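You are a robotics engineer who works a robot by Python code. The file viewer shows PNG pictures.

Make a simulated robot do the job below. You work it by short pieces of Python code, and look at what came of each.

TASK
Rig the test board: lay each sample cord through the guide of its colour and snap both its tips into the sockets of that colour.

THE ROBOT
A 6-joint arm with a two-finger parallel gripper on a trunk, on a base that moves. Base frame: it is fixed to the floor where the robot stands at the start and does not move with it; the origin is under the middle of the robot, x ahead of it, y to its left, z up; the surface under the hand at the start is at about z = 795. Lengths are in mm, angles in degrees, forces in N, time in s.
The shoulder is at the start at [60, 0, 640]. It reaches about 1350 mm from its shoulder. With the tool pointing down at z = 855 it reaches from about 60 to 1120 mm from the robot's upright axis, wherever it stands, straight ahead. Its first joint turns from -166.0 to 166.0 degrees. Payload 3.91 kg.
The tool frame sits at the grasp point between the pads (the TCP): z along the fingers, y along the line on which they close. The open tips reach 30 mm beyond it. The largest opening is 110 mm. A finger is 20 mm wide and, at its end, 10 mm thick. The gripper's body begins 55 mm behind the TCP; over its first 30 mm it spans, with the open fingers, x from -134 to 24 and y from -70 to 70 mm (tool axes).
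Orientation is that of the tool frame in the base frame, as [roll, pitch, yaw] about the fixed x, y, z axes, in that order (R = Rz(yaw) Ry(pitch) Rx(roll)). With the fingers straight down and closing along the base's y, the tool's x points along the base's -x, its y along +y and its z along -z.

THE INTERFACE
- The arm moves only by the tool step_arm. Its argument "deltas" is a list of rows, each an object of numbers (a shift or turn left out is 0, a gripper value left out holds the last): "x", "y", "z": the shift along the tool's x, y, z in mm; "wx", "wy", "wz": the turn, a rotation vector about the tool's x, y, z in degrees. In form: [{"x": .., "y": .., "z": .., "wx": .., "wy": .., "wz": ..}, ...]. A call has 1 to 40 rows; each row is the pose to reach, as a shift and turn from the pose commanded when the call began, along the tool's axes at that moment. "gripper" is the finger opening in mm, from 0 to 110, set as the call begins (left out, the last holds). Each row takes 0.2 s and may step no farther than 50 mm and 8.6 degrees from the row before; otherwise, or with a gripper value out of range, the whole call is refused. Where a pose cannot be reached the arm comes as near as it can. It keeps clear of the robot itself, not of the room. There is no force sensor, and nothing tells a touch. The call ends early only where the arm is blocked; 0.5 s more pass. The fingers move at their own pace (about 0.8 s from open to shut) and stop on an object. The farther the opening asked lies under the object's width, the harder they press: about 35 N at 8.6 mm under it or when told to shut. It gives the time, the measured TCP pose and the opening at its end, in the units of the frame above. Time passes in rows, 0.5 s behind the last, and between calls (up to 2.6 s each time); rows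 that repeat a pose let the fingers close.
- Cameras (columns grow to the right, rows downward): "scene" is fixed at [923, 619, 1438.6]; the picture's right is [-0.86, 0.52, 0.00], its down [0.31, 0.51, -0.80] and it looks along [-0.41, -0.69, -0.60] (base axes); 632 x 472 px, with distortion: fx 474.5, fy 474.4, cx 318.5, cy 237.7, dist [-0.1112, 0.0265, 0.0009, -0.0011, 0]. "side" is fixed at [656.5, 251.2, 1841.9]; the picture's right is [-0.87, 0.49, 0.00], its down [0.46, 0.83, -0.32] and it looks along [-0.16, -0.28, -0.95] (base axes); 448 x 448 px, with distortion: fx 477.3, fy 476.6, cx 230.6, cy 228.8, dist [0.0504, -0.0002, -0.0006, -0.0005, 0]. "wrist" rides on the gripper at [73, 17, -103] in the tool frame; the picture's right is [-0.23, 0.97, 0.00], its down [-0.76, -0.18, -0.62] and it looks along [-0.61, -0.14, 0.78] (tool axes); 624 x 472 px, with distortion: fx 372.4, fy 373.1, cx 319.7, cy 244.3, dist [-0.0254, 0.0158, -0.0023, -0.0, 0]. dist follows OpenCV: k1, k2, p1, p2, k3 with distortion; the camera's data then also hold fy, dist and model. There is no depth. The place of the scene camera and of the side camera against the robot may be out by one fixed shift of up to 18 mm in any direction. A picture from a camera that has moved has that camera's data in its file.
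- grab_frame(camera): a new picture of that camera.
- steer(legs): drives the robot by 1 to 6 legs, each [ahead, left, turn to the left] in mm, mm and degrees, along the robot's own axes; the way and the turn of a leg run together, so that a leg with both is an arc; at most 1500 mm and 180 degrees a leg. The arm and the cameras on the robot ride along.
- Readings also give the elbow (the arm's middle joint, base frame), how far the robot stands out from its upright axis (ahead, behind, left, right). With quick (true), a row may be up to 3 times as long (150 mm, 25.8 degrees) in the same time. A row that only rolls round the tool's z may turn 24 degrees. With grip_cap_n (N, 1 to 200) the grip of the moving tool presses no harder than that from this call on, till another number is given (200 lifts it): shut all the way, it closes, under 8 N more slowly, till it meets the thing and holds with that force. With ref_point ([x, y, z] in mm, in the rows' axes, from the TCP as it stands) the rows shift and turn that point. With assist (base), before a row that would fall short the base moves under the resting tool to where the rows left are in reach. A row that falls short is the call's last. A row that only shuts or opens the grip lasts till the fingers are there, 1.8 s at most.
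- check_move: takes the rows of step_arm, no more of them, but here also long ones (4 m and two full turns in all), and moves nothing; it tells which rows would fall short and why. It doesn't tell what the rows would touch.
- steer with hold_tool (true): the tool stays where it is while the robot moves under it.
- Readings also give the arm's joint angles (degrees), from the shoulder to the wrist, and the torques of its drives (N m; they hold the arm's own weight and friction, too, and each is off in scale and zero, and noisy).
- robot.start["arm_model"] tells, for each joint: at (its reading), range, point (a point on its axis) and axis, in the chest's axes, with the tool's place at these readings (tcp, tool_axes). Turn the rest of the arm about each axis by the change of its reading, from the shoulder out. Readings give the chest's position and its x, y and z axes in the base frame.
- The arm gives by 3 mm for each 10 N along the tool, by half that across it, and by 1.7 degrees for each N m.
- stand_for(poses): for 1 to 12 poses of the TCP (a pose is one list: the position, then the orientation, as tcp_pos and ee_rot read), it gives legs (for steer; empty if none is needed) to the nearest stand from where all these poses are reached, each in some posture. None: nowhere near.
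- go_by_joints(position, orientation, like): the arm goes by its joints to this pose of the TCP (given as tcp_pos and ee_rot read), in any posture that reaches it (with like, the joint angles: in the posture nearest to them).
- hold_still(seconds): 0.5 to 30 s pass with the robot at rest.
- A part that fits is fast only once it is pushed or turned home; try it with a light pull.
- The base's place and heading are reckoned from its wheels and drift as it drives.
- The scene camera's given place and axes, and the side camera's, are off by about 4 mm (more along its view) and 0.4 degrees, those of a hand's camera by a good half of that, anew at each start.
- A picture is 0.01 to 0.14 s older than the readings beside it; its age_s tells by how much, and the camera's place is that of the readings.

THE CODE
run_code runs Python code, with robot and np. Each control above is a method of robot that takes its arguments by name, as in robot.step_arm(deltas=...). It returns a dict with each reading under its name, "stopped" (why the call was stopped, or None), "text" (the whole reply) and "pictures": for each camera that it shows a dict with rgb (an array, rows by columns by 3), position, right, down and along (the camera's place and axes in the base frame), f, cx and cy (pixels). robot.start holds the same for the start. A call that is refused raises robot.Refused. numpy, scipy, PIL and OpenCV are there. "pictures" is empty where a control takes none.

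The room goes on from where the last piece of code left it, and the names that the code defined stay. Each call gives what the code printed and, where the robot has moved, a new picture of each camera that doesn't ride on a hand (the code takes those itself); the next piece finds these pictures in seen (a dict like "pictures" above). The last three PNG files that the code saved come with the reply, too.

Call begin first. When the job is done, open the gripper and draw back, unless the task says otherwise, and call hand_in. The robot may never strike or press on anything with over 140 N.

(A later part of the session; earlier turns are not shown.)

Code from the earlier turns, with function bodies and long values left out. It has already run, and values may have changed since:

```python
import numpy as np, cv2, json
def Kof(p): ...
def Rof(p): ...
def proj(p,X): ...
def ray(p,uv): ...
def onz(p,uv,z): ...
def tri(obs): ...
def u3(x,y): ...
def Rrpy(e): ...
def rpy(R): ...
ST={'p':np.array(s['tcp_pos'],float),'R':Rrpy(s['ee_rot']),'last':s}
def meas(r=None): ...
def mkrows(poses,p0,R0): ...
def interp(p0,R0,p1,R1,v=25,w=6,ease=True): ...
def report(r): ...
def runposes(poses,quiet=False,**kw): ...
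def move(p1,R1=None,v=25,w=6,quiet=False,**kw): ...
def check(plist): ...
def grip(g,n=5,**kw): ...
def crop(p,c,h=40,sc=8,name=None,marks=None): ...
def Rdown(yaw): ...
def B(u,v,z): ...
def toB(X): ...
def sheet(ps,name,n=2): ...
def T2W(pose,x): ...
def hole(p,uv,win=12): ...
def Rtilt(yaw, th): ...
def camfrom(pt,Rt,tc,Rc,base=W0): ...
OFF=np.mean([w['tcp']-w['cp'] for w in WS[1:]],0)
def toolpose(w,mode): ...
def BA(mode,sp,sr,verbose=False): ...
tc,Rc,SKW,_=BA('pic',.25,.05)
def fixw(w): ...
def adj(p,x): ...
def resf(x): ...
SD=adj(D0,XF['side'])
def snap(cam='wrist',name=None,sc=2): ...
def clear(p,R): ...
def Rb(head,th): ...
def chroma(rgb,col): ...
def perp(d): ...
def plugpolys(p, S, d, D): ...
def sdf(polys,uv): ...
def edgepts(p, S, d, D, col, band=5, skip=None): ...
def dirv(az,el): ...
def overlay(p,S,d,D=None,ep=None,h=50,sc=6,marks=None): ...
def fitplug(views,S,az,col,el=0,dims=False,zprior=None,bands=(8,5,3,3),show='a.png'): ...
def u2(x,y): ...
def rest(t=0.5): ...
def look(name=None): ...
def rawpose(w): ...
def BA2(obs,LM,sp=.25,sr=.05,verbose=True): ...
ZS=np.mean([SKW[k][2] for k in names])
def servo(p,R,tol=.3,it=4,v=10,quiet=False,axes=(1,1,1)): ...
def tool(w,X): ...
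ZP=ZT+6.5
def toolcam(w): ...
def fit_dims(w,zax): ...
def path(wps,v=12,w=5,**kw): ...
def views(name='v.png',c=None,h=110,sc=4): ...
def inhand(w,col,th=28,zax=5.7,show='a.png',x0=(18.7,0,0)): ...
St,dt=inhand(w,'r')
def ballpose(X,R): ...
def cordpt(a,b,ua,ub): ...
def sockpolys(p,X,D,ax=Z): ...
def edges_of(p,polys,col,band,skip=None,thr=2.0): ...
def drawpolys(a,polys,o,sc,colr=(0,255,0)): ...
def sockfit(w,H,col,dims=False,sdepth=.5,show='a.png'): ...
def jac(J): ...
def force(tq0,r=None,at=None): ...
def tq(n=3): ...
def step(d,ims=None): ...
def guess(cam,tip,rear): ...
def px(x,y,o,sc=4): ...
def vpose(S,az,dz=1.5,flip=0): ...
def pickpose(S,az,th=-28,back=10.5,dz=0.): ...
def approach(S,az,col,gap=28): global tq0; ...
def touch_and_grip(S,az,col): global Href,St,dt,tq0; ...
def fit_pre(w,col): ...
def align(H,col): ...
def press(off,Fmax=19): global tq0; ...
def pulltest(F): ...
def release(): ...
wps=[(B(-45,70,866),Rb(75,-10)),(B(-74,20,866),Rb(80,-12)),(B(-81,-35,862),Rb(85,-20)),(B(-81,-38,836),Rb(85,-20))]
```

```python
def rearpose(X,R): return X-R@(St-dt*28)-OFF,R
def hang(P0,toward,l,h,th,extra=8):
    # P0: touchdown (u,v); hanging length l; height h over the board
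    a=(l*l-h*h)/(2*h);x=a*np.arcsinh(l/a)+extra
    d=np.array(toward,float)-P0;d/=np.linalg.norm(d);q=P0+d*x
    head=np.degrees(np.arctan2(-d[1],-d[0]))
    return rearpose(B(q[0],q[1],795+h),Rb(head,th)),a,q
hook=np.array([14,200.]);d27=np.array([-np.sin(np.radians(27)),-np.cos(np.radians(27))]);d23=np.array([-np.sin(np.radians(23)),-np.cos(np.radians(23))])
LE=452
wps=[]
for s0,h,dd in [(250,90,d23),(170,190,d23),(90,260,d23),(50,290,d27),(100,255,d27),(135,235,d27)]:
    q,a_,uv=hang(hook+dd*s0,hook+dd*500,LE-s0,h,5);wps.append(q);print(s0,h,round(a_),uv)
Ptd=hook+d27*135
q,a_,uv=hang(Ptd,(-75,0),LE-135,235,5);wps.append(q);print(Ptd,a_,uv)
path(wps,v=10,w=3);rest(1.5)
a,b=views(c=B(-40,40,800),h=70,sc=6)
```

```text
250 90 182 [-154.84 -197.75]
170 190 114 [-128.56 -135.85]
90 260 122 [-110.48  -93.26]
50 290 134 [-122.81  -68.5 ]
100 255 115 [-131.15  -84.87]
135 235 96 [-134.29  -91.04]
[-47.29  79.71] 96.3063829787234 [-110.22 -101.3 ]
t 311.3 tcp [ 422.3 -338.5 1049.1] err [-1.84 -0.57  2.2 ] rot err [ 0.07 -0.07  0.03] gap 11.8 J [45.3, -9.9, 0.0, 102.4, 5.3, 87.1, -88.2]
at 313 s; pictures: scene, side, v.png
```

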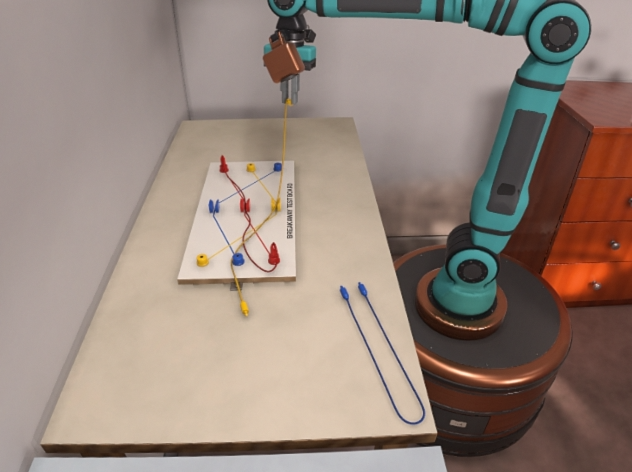

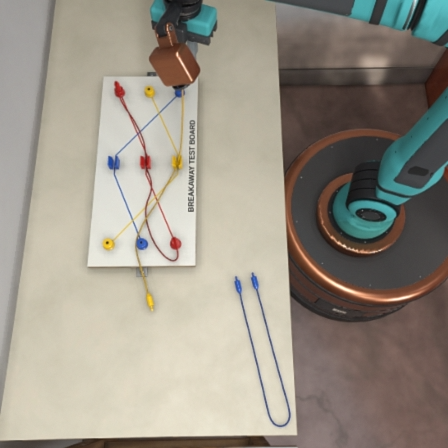

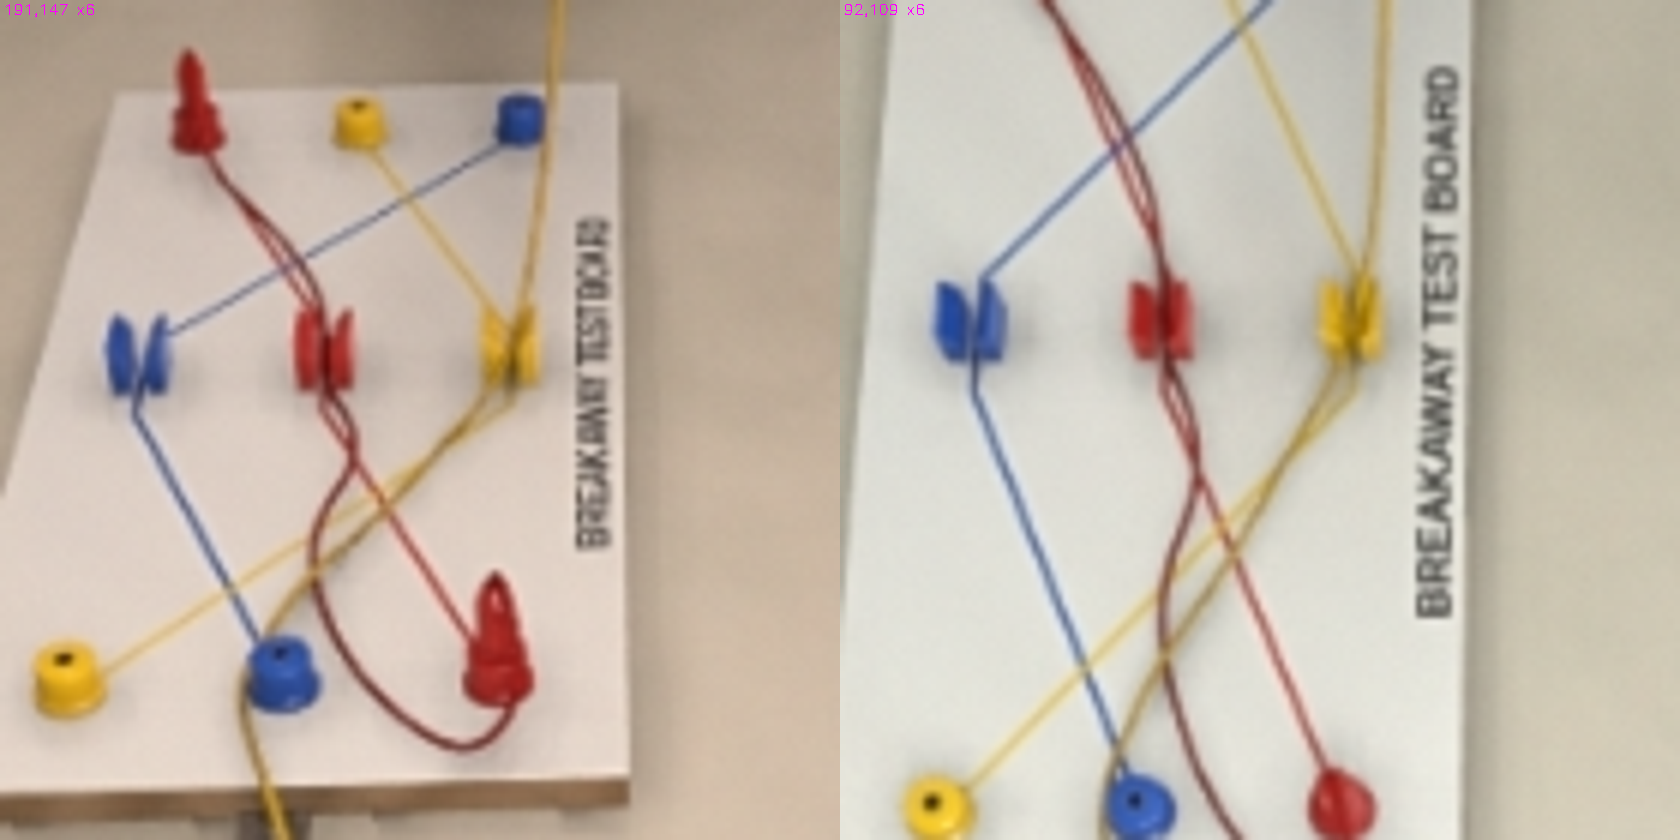

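```python
wps=[rearpose(B(-108,-100,795+200),Rb(72,5)),rearpose(B(-98,-100,795+160),Rb(78,10)),rearpose(B(-80,-115,795+120),Rb(88,20))]
path(wps,v=7,w=3);rest(1.0)
a,b=views(c=B(-40,0,800),h=60,sc=7)
w=look('w.png')
```

```text
t 317.9 tcp [ 445.  -371.5  929.3] err [-0.97 -0.28  2.38] rot err [ 0.13  0.03 -0.1 ] gap 11.8 J [51.2, -2.9, 0.0, 109.4, 18.9, 81.5, -115.1]
at 319 s; pictures: scene, side, v.png, w.png
```

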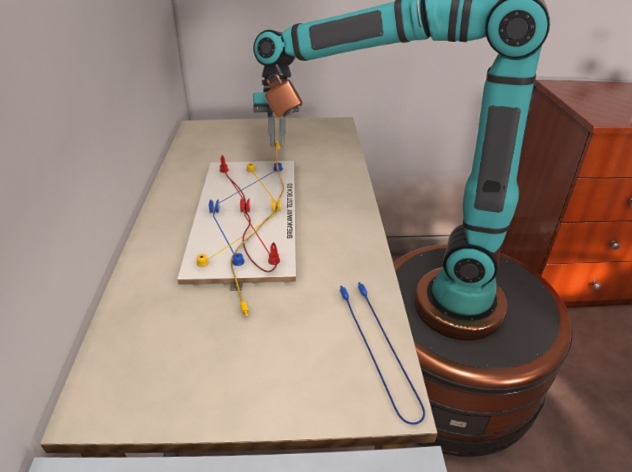

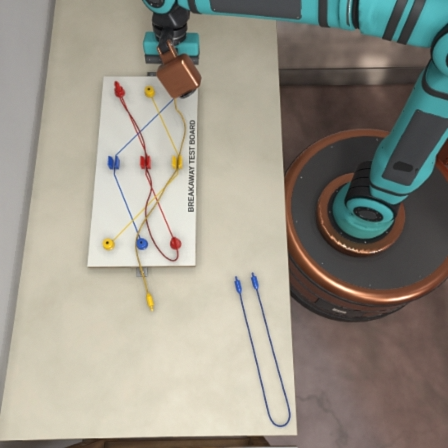

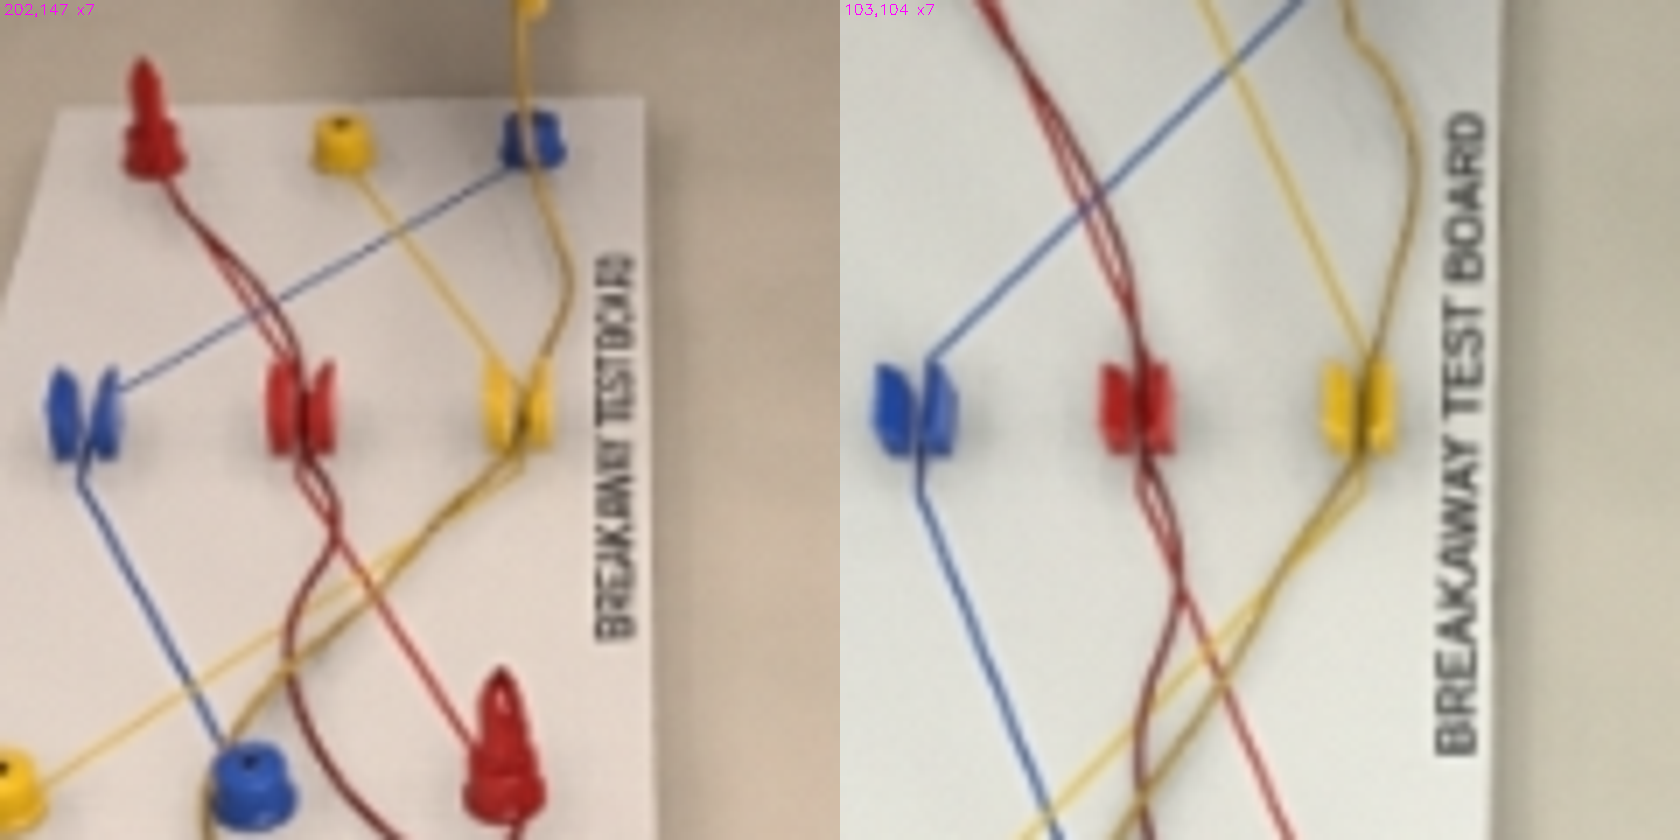

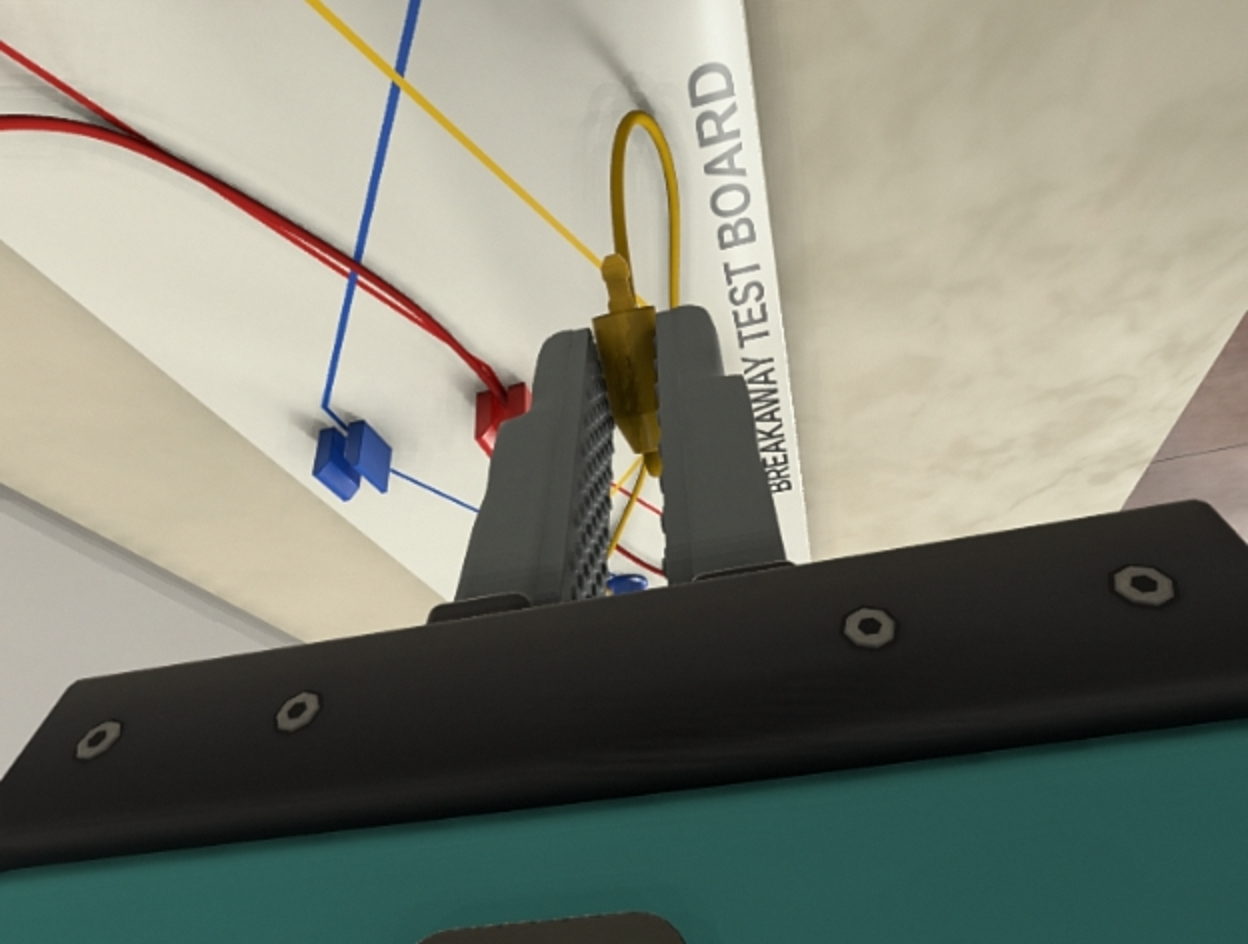

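```python
H=SKW['yelF'].copy();H[2]=ZS;RI=Rb(95,62)
wps=[ballpose(B(-45,-160,850),Rb(92,40)),ballpose(B(-15,-188,835),Rb(95,55)),ballpose(H+[0,0,14]-OFF,RI)]
for q in wps: print(toB(q[0]),clear(*q))
check(wps+[ballpose(H+[0,0,-17]-OFF,RI)])
path(wps,v=6,w=3);w=look('w.png');a,b=views(c=B(-40,-40,800),h=70,sc=6)
```

```text
[ -44.64 -171.13  889.94] {'lamp': ([-44.0, -179.0, 962.0], 'umax', -28), 'cam': ([-48.0, -293.0, 912.0], 'umax', -48), 'body': ([27.0, -222.0, 917.0], 'umax', 28)}
[ -13.19 -209.01  870.69] {'lamp': ([-11.0, -235.0, 938.0], 'umax', 6), 'cam': ([-10.0, -359.0, 854.0], 'umax', -10), 'body': ([62.0, -262.0, 883.0], 'umax', 65)}
[   2.96 -225.04  856.26] {'lamp': ([6.0, -259.0, 920.0], 'umax', 24), 'cam': ([6.0, -372.0, 822.0], 'umax', 6), 'body': ([78.0, -279.0, 861.0], 'umax', 82)}
every row is in reach
t 325.0 tcp [ 476.2 -489.8  857.1] err [-0.65 -0.76  0.84] rot err [-0.07 -0.17  0.01] gap 11.8 J [62.3, 19.0, 0.0, 100.3, 45.1, 104.7, -135.9]
at 325 s; pictures: scene, side, w.png, v.png
```

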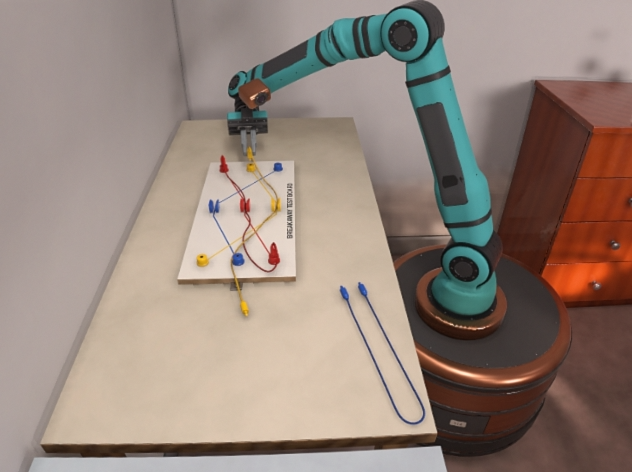

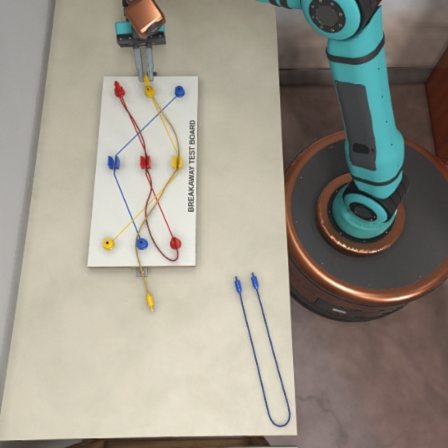

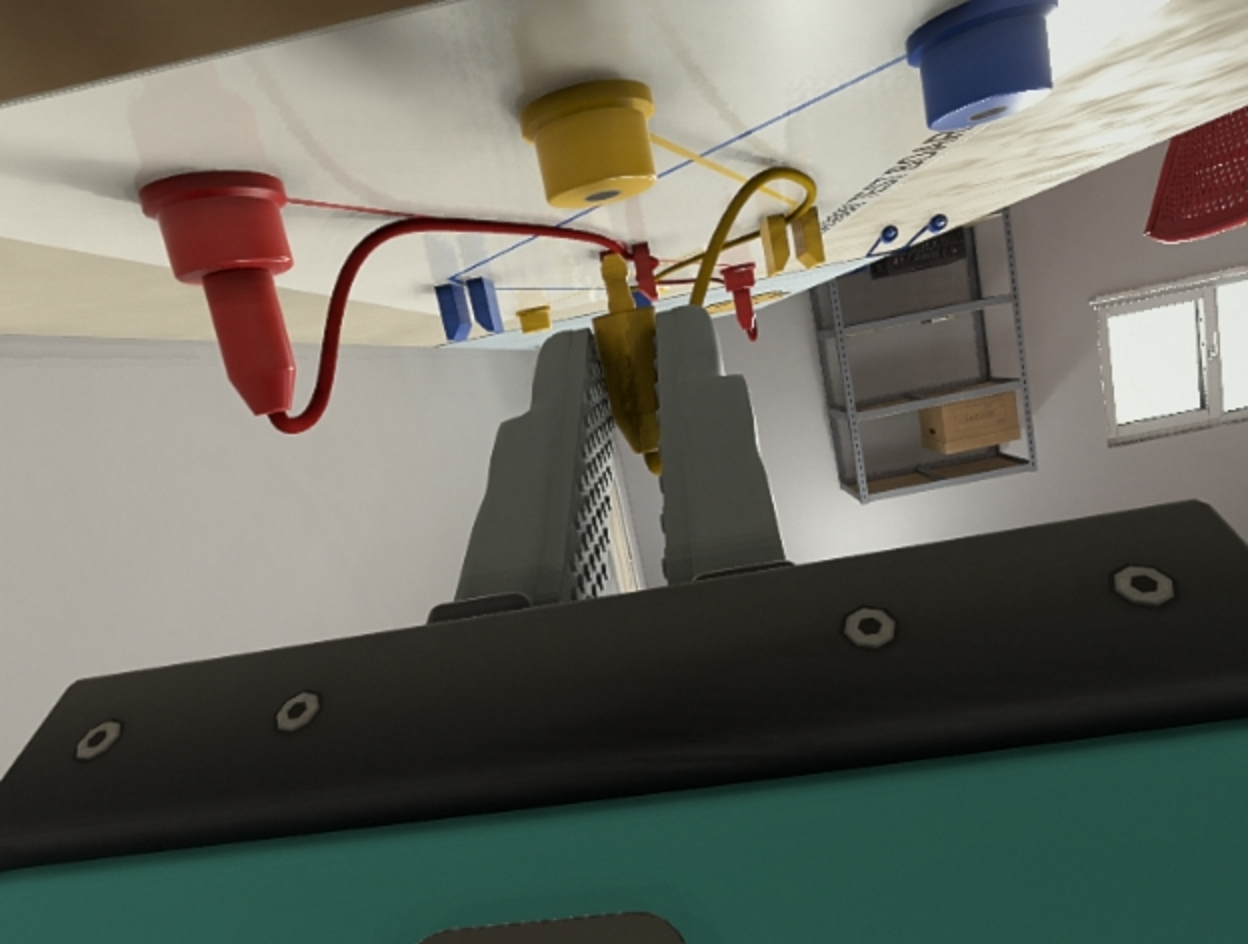

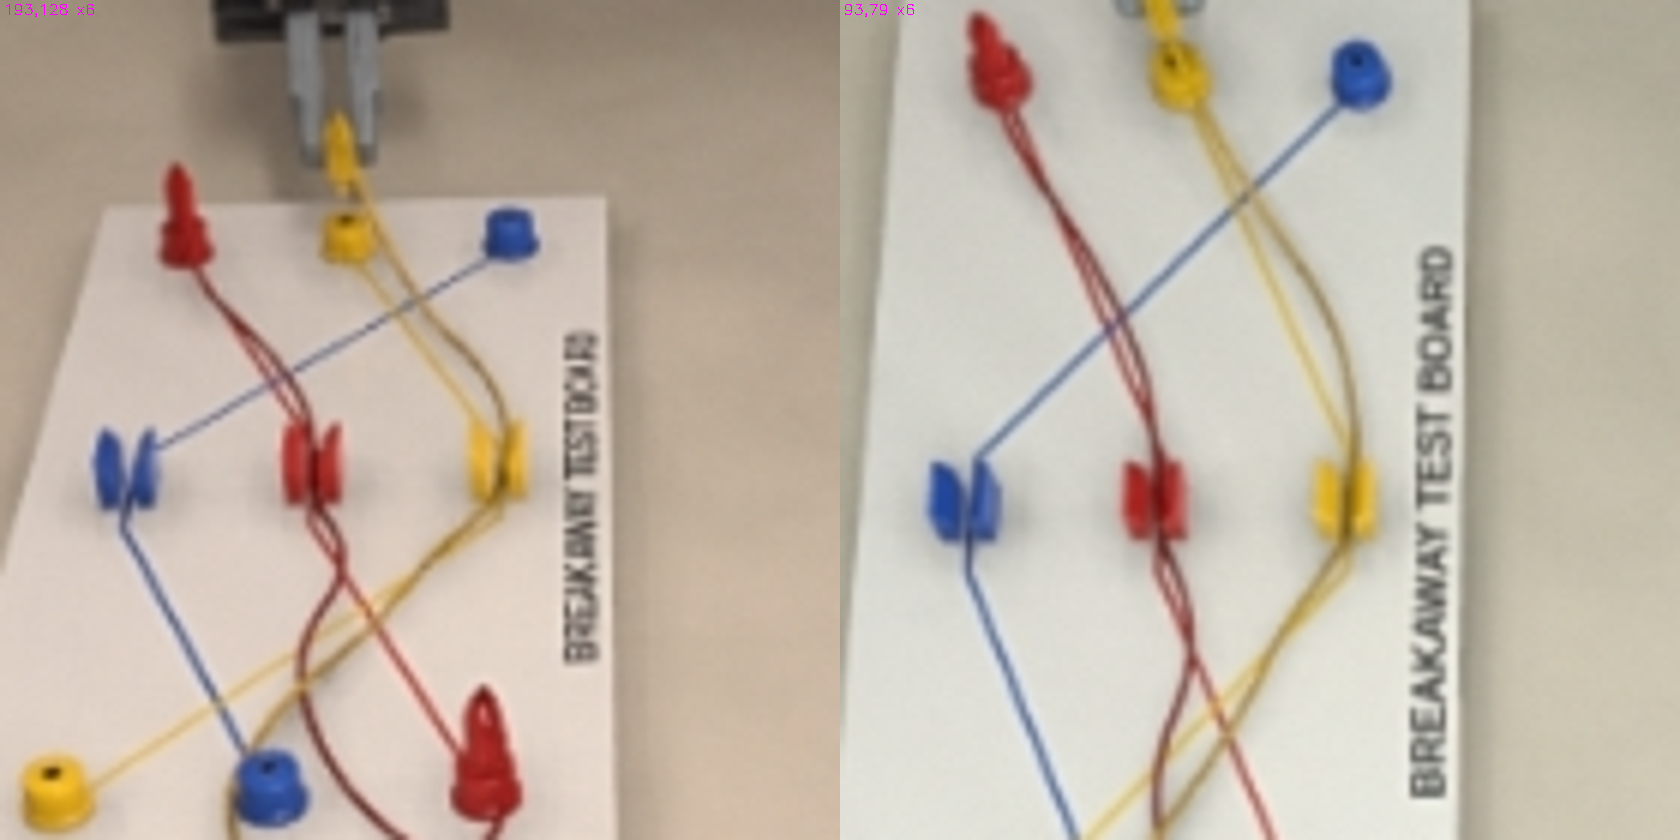

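```python
off=align(H,'y')
```

```text
sock shift [-0.68 -1.22 -1.29] depth -1.17 rms 0.26 {} | hole-ball (xyz) [-0.68  0.52 -9.72]
sock shift [-0.25 -1.42 -2.1 ] depth -1.06 rms 0.34 {} | hole-ball (xyz) [ 0.23  0.5  -6.27]
at 328 s; pictures: scene, side, a.png
```

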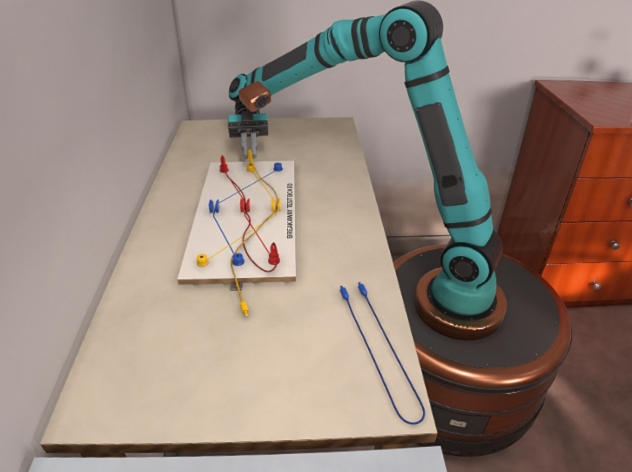

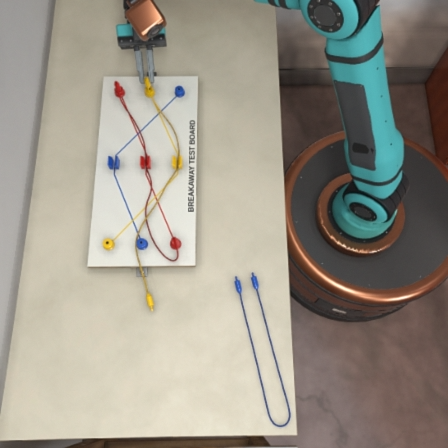

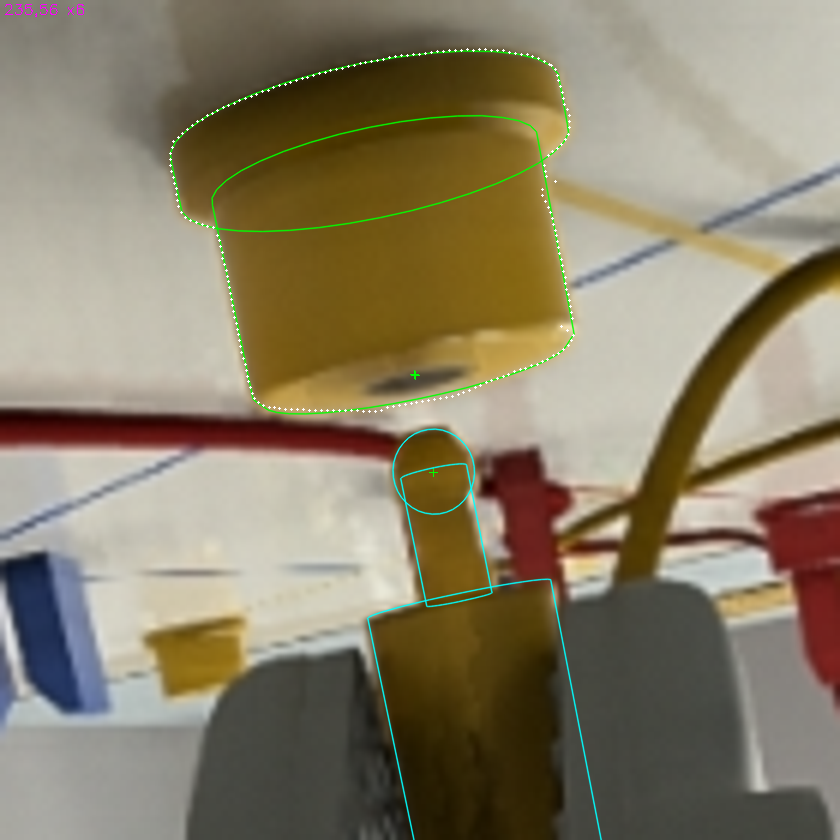

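```python
F=press(off)
```

```text
cmd ball z-ZS 3.1 pic-cmd [ 0.09 -3.15 -2.05] F [ 0.72  0.45 -0.44]
cmd ball z-ZS 1.5 pic-cmd [-0.36 -2.43 -2.08] F [ 0.41 -0.44  0.93]
cmd ball z-ZS -0.1 pic-cmd [-0.42 -2.36  0.15] F [1.18 1.08 2.72]
cmd ball z-ZS -1.7 pic-cmd [-0.31 -1.96  0.61] F [0.6  1.69 2.34]
cmd ball z-ZS -3.3 pic-cmd [-0.33 -2.53  0.7 ] F [0.64 1.45 3.15]
cmd ball z-ZS -4.9 pic-cmd [ 0.05 -1.72  0.06] F [1.11 1.45 6.18]
cmd ball z-ZS -6.5 pic-cmd [ 0.47 -2.44  0.96] F [1.57 1.65 7.96]
cmd ball z-ZS -8.1 pic-cmd [-0.44 -0.63  0.93] F [0.13 0.3  6.59]
cmd ball z-ZS -9.7 pic-cmd [ 0.47 -2.61 -0.03] F [1.13 0.67 6.7 ]
cmd ball z-ZS -11.3 pic-cmd [ 0.48 -2.63  1.3 ] F [2.07 1.46 8.35]
cmd ball z-ZS -12.9 pic-cmd [ 0.17 -2.86  2.88] F [ 0.68  0.35 11.51]
cmd ball z-ZS -14.5 pic-cmd [-1.09 -2.55  4.46] F [ 1.1   0.35 17.27]
cmd ball z-ZS -16.1 pic-cmd [-1.11 -2.57  5.96] F [-0.37 -1.81 19.73]
ball centre commanded below the top by 15.4 less give 9.5
at 342 s; pictures: scene, side, b.png
```

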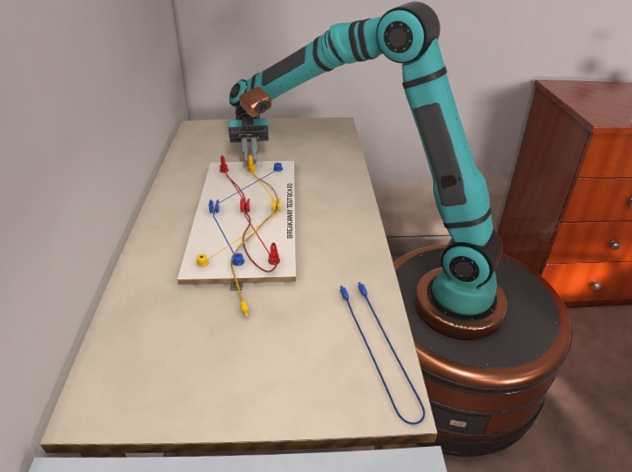

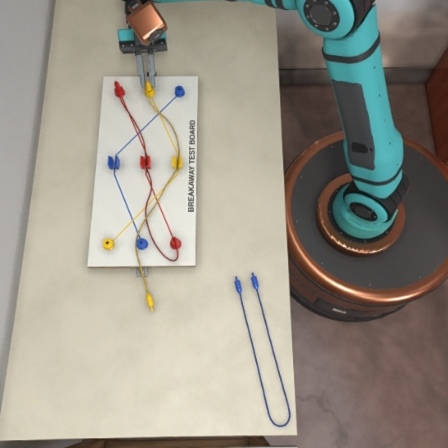

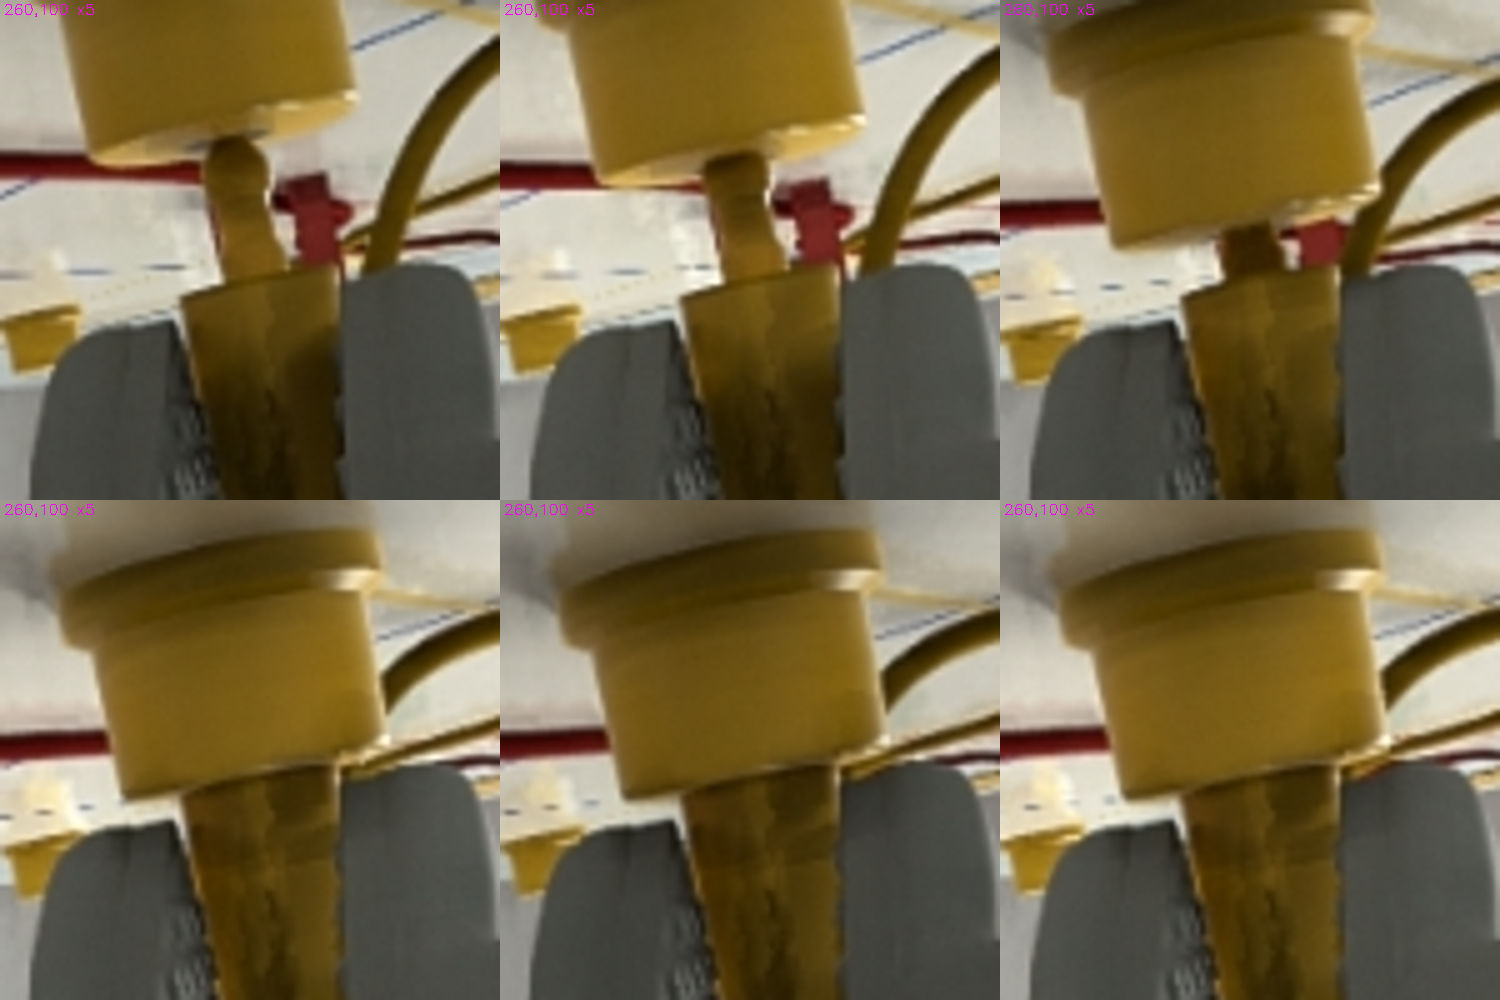

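```python
Fp=pulltest(F)
w=release()
Sg,azg=guess(snap('scene'),px(406,756,(145,127)),px(390,694,(145,127)))
p1,R1=vpose(Sg,azg);print(clear(p1,R1))
path([(ST['p']-ST['R'][:,2]*20+[0,0,90],ST['R']),(B(0,-100,980),Rb(95,0)),(p1+[0,0,140],R1)],v=25,w=6)
move(p1+[0,0,45]-OFF,R1,v=20,gripper=34);w=look('w2.png')
S_,d_,_,az=fitplug([w],Sg,azg,'y',zprior=ZP,bands=(12,8,5,3),show=None)
```

```text
cmd ball z-ZS -10.5 pic-cmd [-0.8  -2.61  0.23] F [-0.11 -1.31  6.81]
cmd ball z-ZS -9.8 pic-cmd [ 0.08 -2.42  1.51] F [ 0.27 -0.78  4.06]
cmd ball z-ZS -9.1 pic-cmd [ 0.73 -1.88 -0.47] F [-3.2  -0.66  1.14]
cmd ball z-ZS -8.4 pic-cmd [ 0.68 -1.76 -1.14] F [-1.68 -1.38  1.26]
cmd ball z-ZS -7.7 pic-cmd [-0.8  -2.76 -0.54] F [-2.05 -1.88 -1.47]
cmd ball z-ZS -7.0 pic-cmd [-0.55 -2.23 -2.17] F [-2.17 -2.42 -3.9 ]
cmd ball z-ZS -8.8 pic-cmd [ 0.21 -1.19  0.06] F [-1.69 -2.62  1.34]
t 350.5 tcp [ 476.7 -487.8  835.5] err [-0.29  0.06  2.07] rot err [-0.04 -0.09 -0.01] gap 26.5 J [62.3, 20.0, 0.0, 101.6, 44.7, 103.1, -137.4]  
t 352.8 tcp [ 463.8 -515.8  850.6] err [-1.03  0.47  0.74] rot err [-0.04 -0.09 -0.11] gap 26.5 J [64.1, 21.0, 0.0, 98.1, 44.0, 105.9, -136.8]  
guess [-22.77 334.27 786.3 ] 104.3913952015556
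{'lamp': ([-62.0, 445.0, 856.0], 'umax', -28), 'cam': ([-8.0, 245.0, 906.0], 'umax', -5), 'body': ([42.0, 364.0, 866.0], 'umax', 54)}
t 361.6 tcp [712.5   4.2 953.4] err [-3.03 -1.31  2.1 ] rot err [0.14 0.17 0.07] gap 26.5 J [-0.3, 5.6, 0.0, 95.9, 0.2, 78.4, -76.0]  
t 363.7 tcp [715.    3.9 854.9] err [-1.5  -1.51  1.  ] rot err [-0.   -0.    0.07] gap 33.7 J [-0.4, 7.7, 0.0, 103.9, 0.0, 68.2, -75.9]  
plug [-22.64 338.98 786.3 ] az 105.69 el 0.01 rms 0.17 [160] {}
at 364 s; pictures: scene, side, b.png, w.png, w2.png
```

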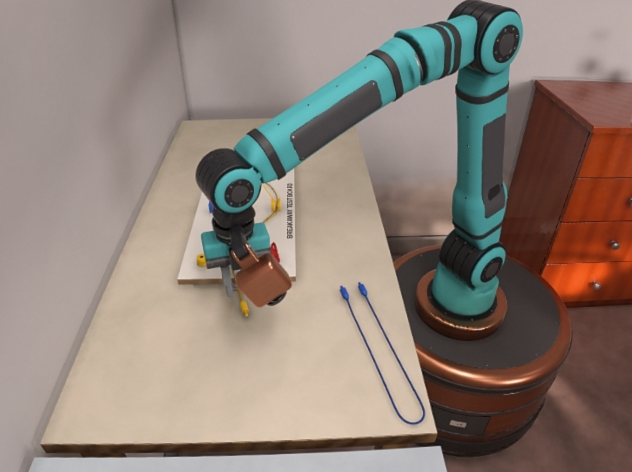

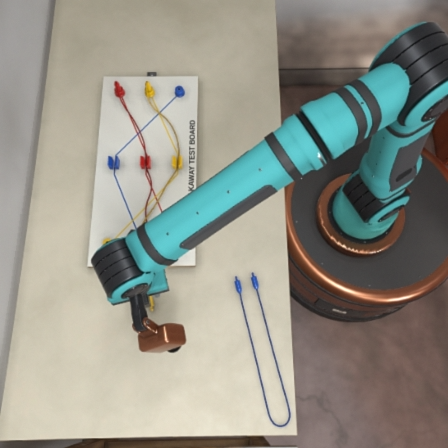

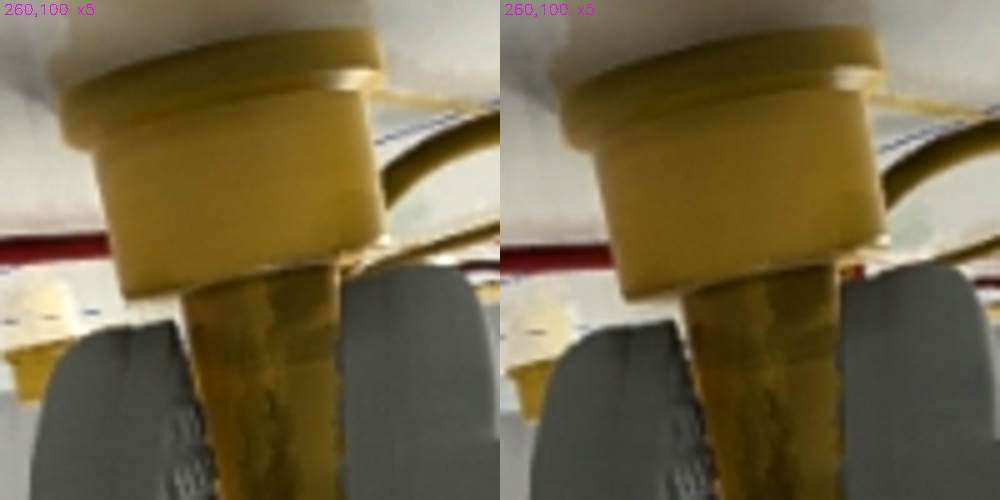

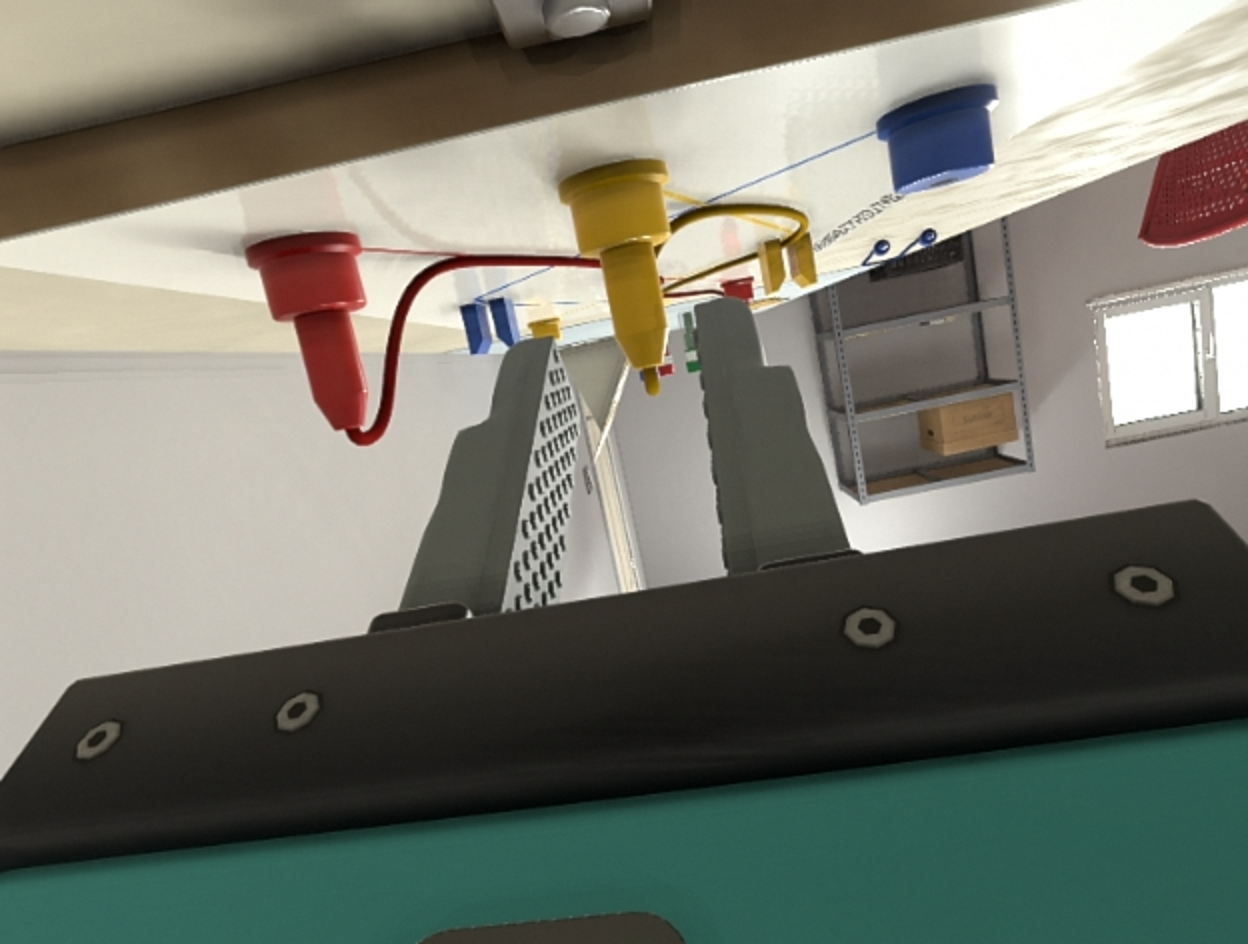

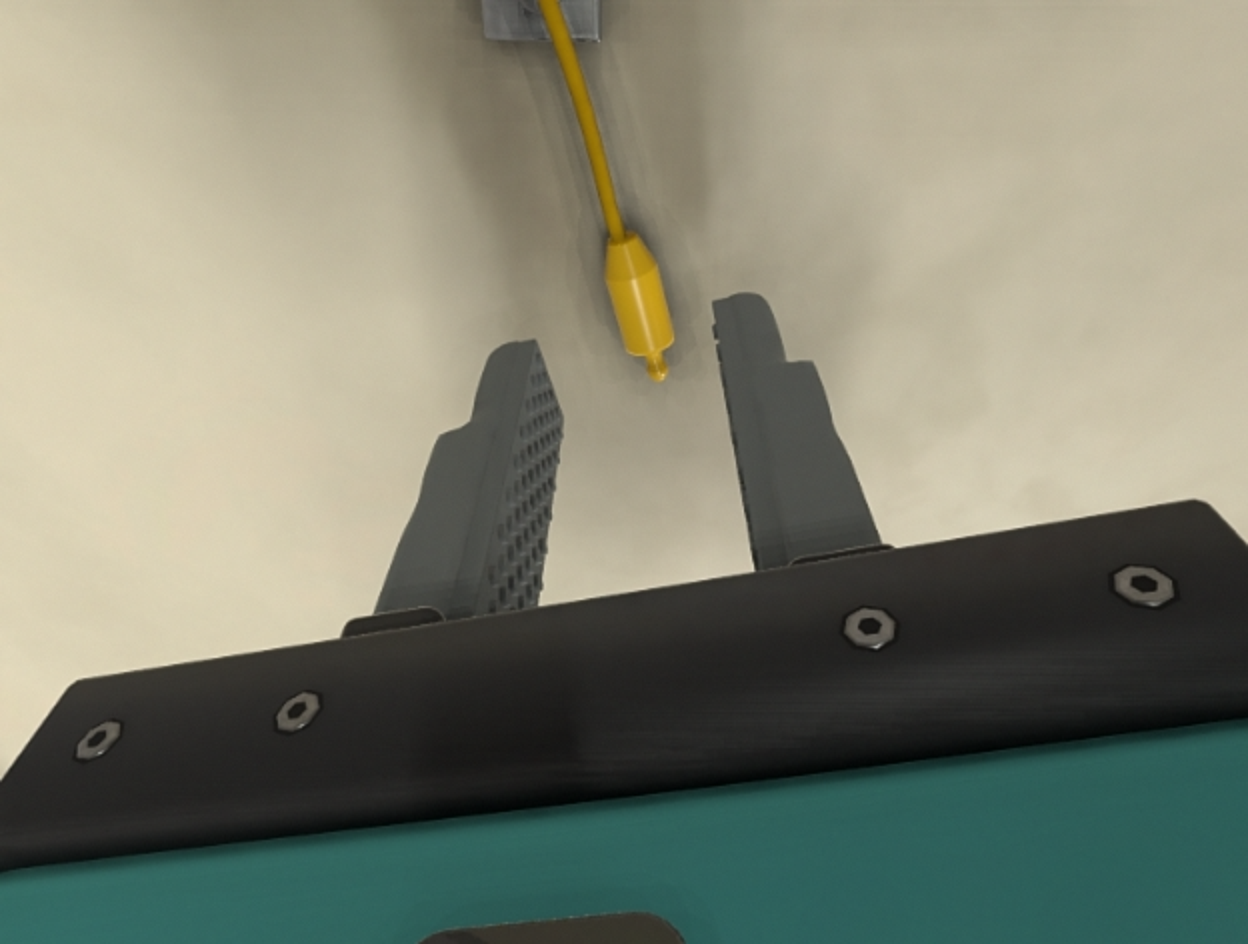

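```python
def relay(S,az,S2,az2,col,mid=None):
    p1,R1=vpose(S,az)
    move(p1+[0,0,10]-OFF,R1,v=10,quiet=True);move(p1-OFF,R1,v=4,quiet=True)
    grip(0,n=5,grip_cap_n=12)
    p2,R2=vpose(S2,az2,dz=2.5)
    wps=[(p1+[0,0,8]-OFF,R1)]
    if mid is not None: pm,Rm=vpose(*mid);wps.append((pm+[0,0,8]-OFF,Rm))
    path(wps+[(p2+[0,0,8]-OFF,R2)],v=6,w=4,quiet=True)
    move(p2-OFF,R2,v=3,quiet=True);rest(.5)
    grip(34,n=6,grip_cap_n=200,quiet=True);move(ST['p']+[0,0,50],v=12);w=look('w2.png')
    S,d,_,az=fitplug([w],S2,az2,col,zprior=ZP,bands=(12,8,5,3),show=None);return S,az
S_,az=relay(S_,az,B(28,309,ZP),152,'y')
print(clear(*pickpose(S_,az)))
views(c=B(0,120,800),h=100,sc=4);
```

```text
t 370.2 tcp [717.1   8.9 811.4] err [-1.98 -0.55  2.5 ] rot err [-0.05  0.22 -0.02] gap 11.9 J [-0.8, 9.4, 0.0, 106.6, -0.1, 63.9, -76.7]  
t 379.5 tcp [757.3 -40.7 860.6] err [-0.78 -1.42  0.7 ] rot err [ 0.08  0.06 -0.14] gap 33.8 J [3.3, 11.6, 0.0, 98.3, 0.0, 70.1, -127.0]  
plug [ 29.83 308.1  786.3 ] az 151.51 el 0.02 rms 0.18 [165] {}
{'lamp': ([174.0, 241.0, 791.0], 'umax', 220), 'cam': ([33.0, 315.0, 933.0], 'umax', 49), 'body': ([59.0, 212.0, 849.0], 'umax', 186)}
at 380 s; pictures: scene, side, w2.png, v.png
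```

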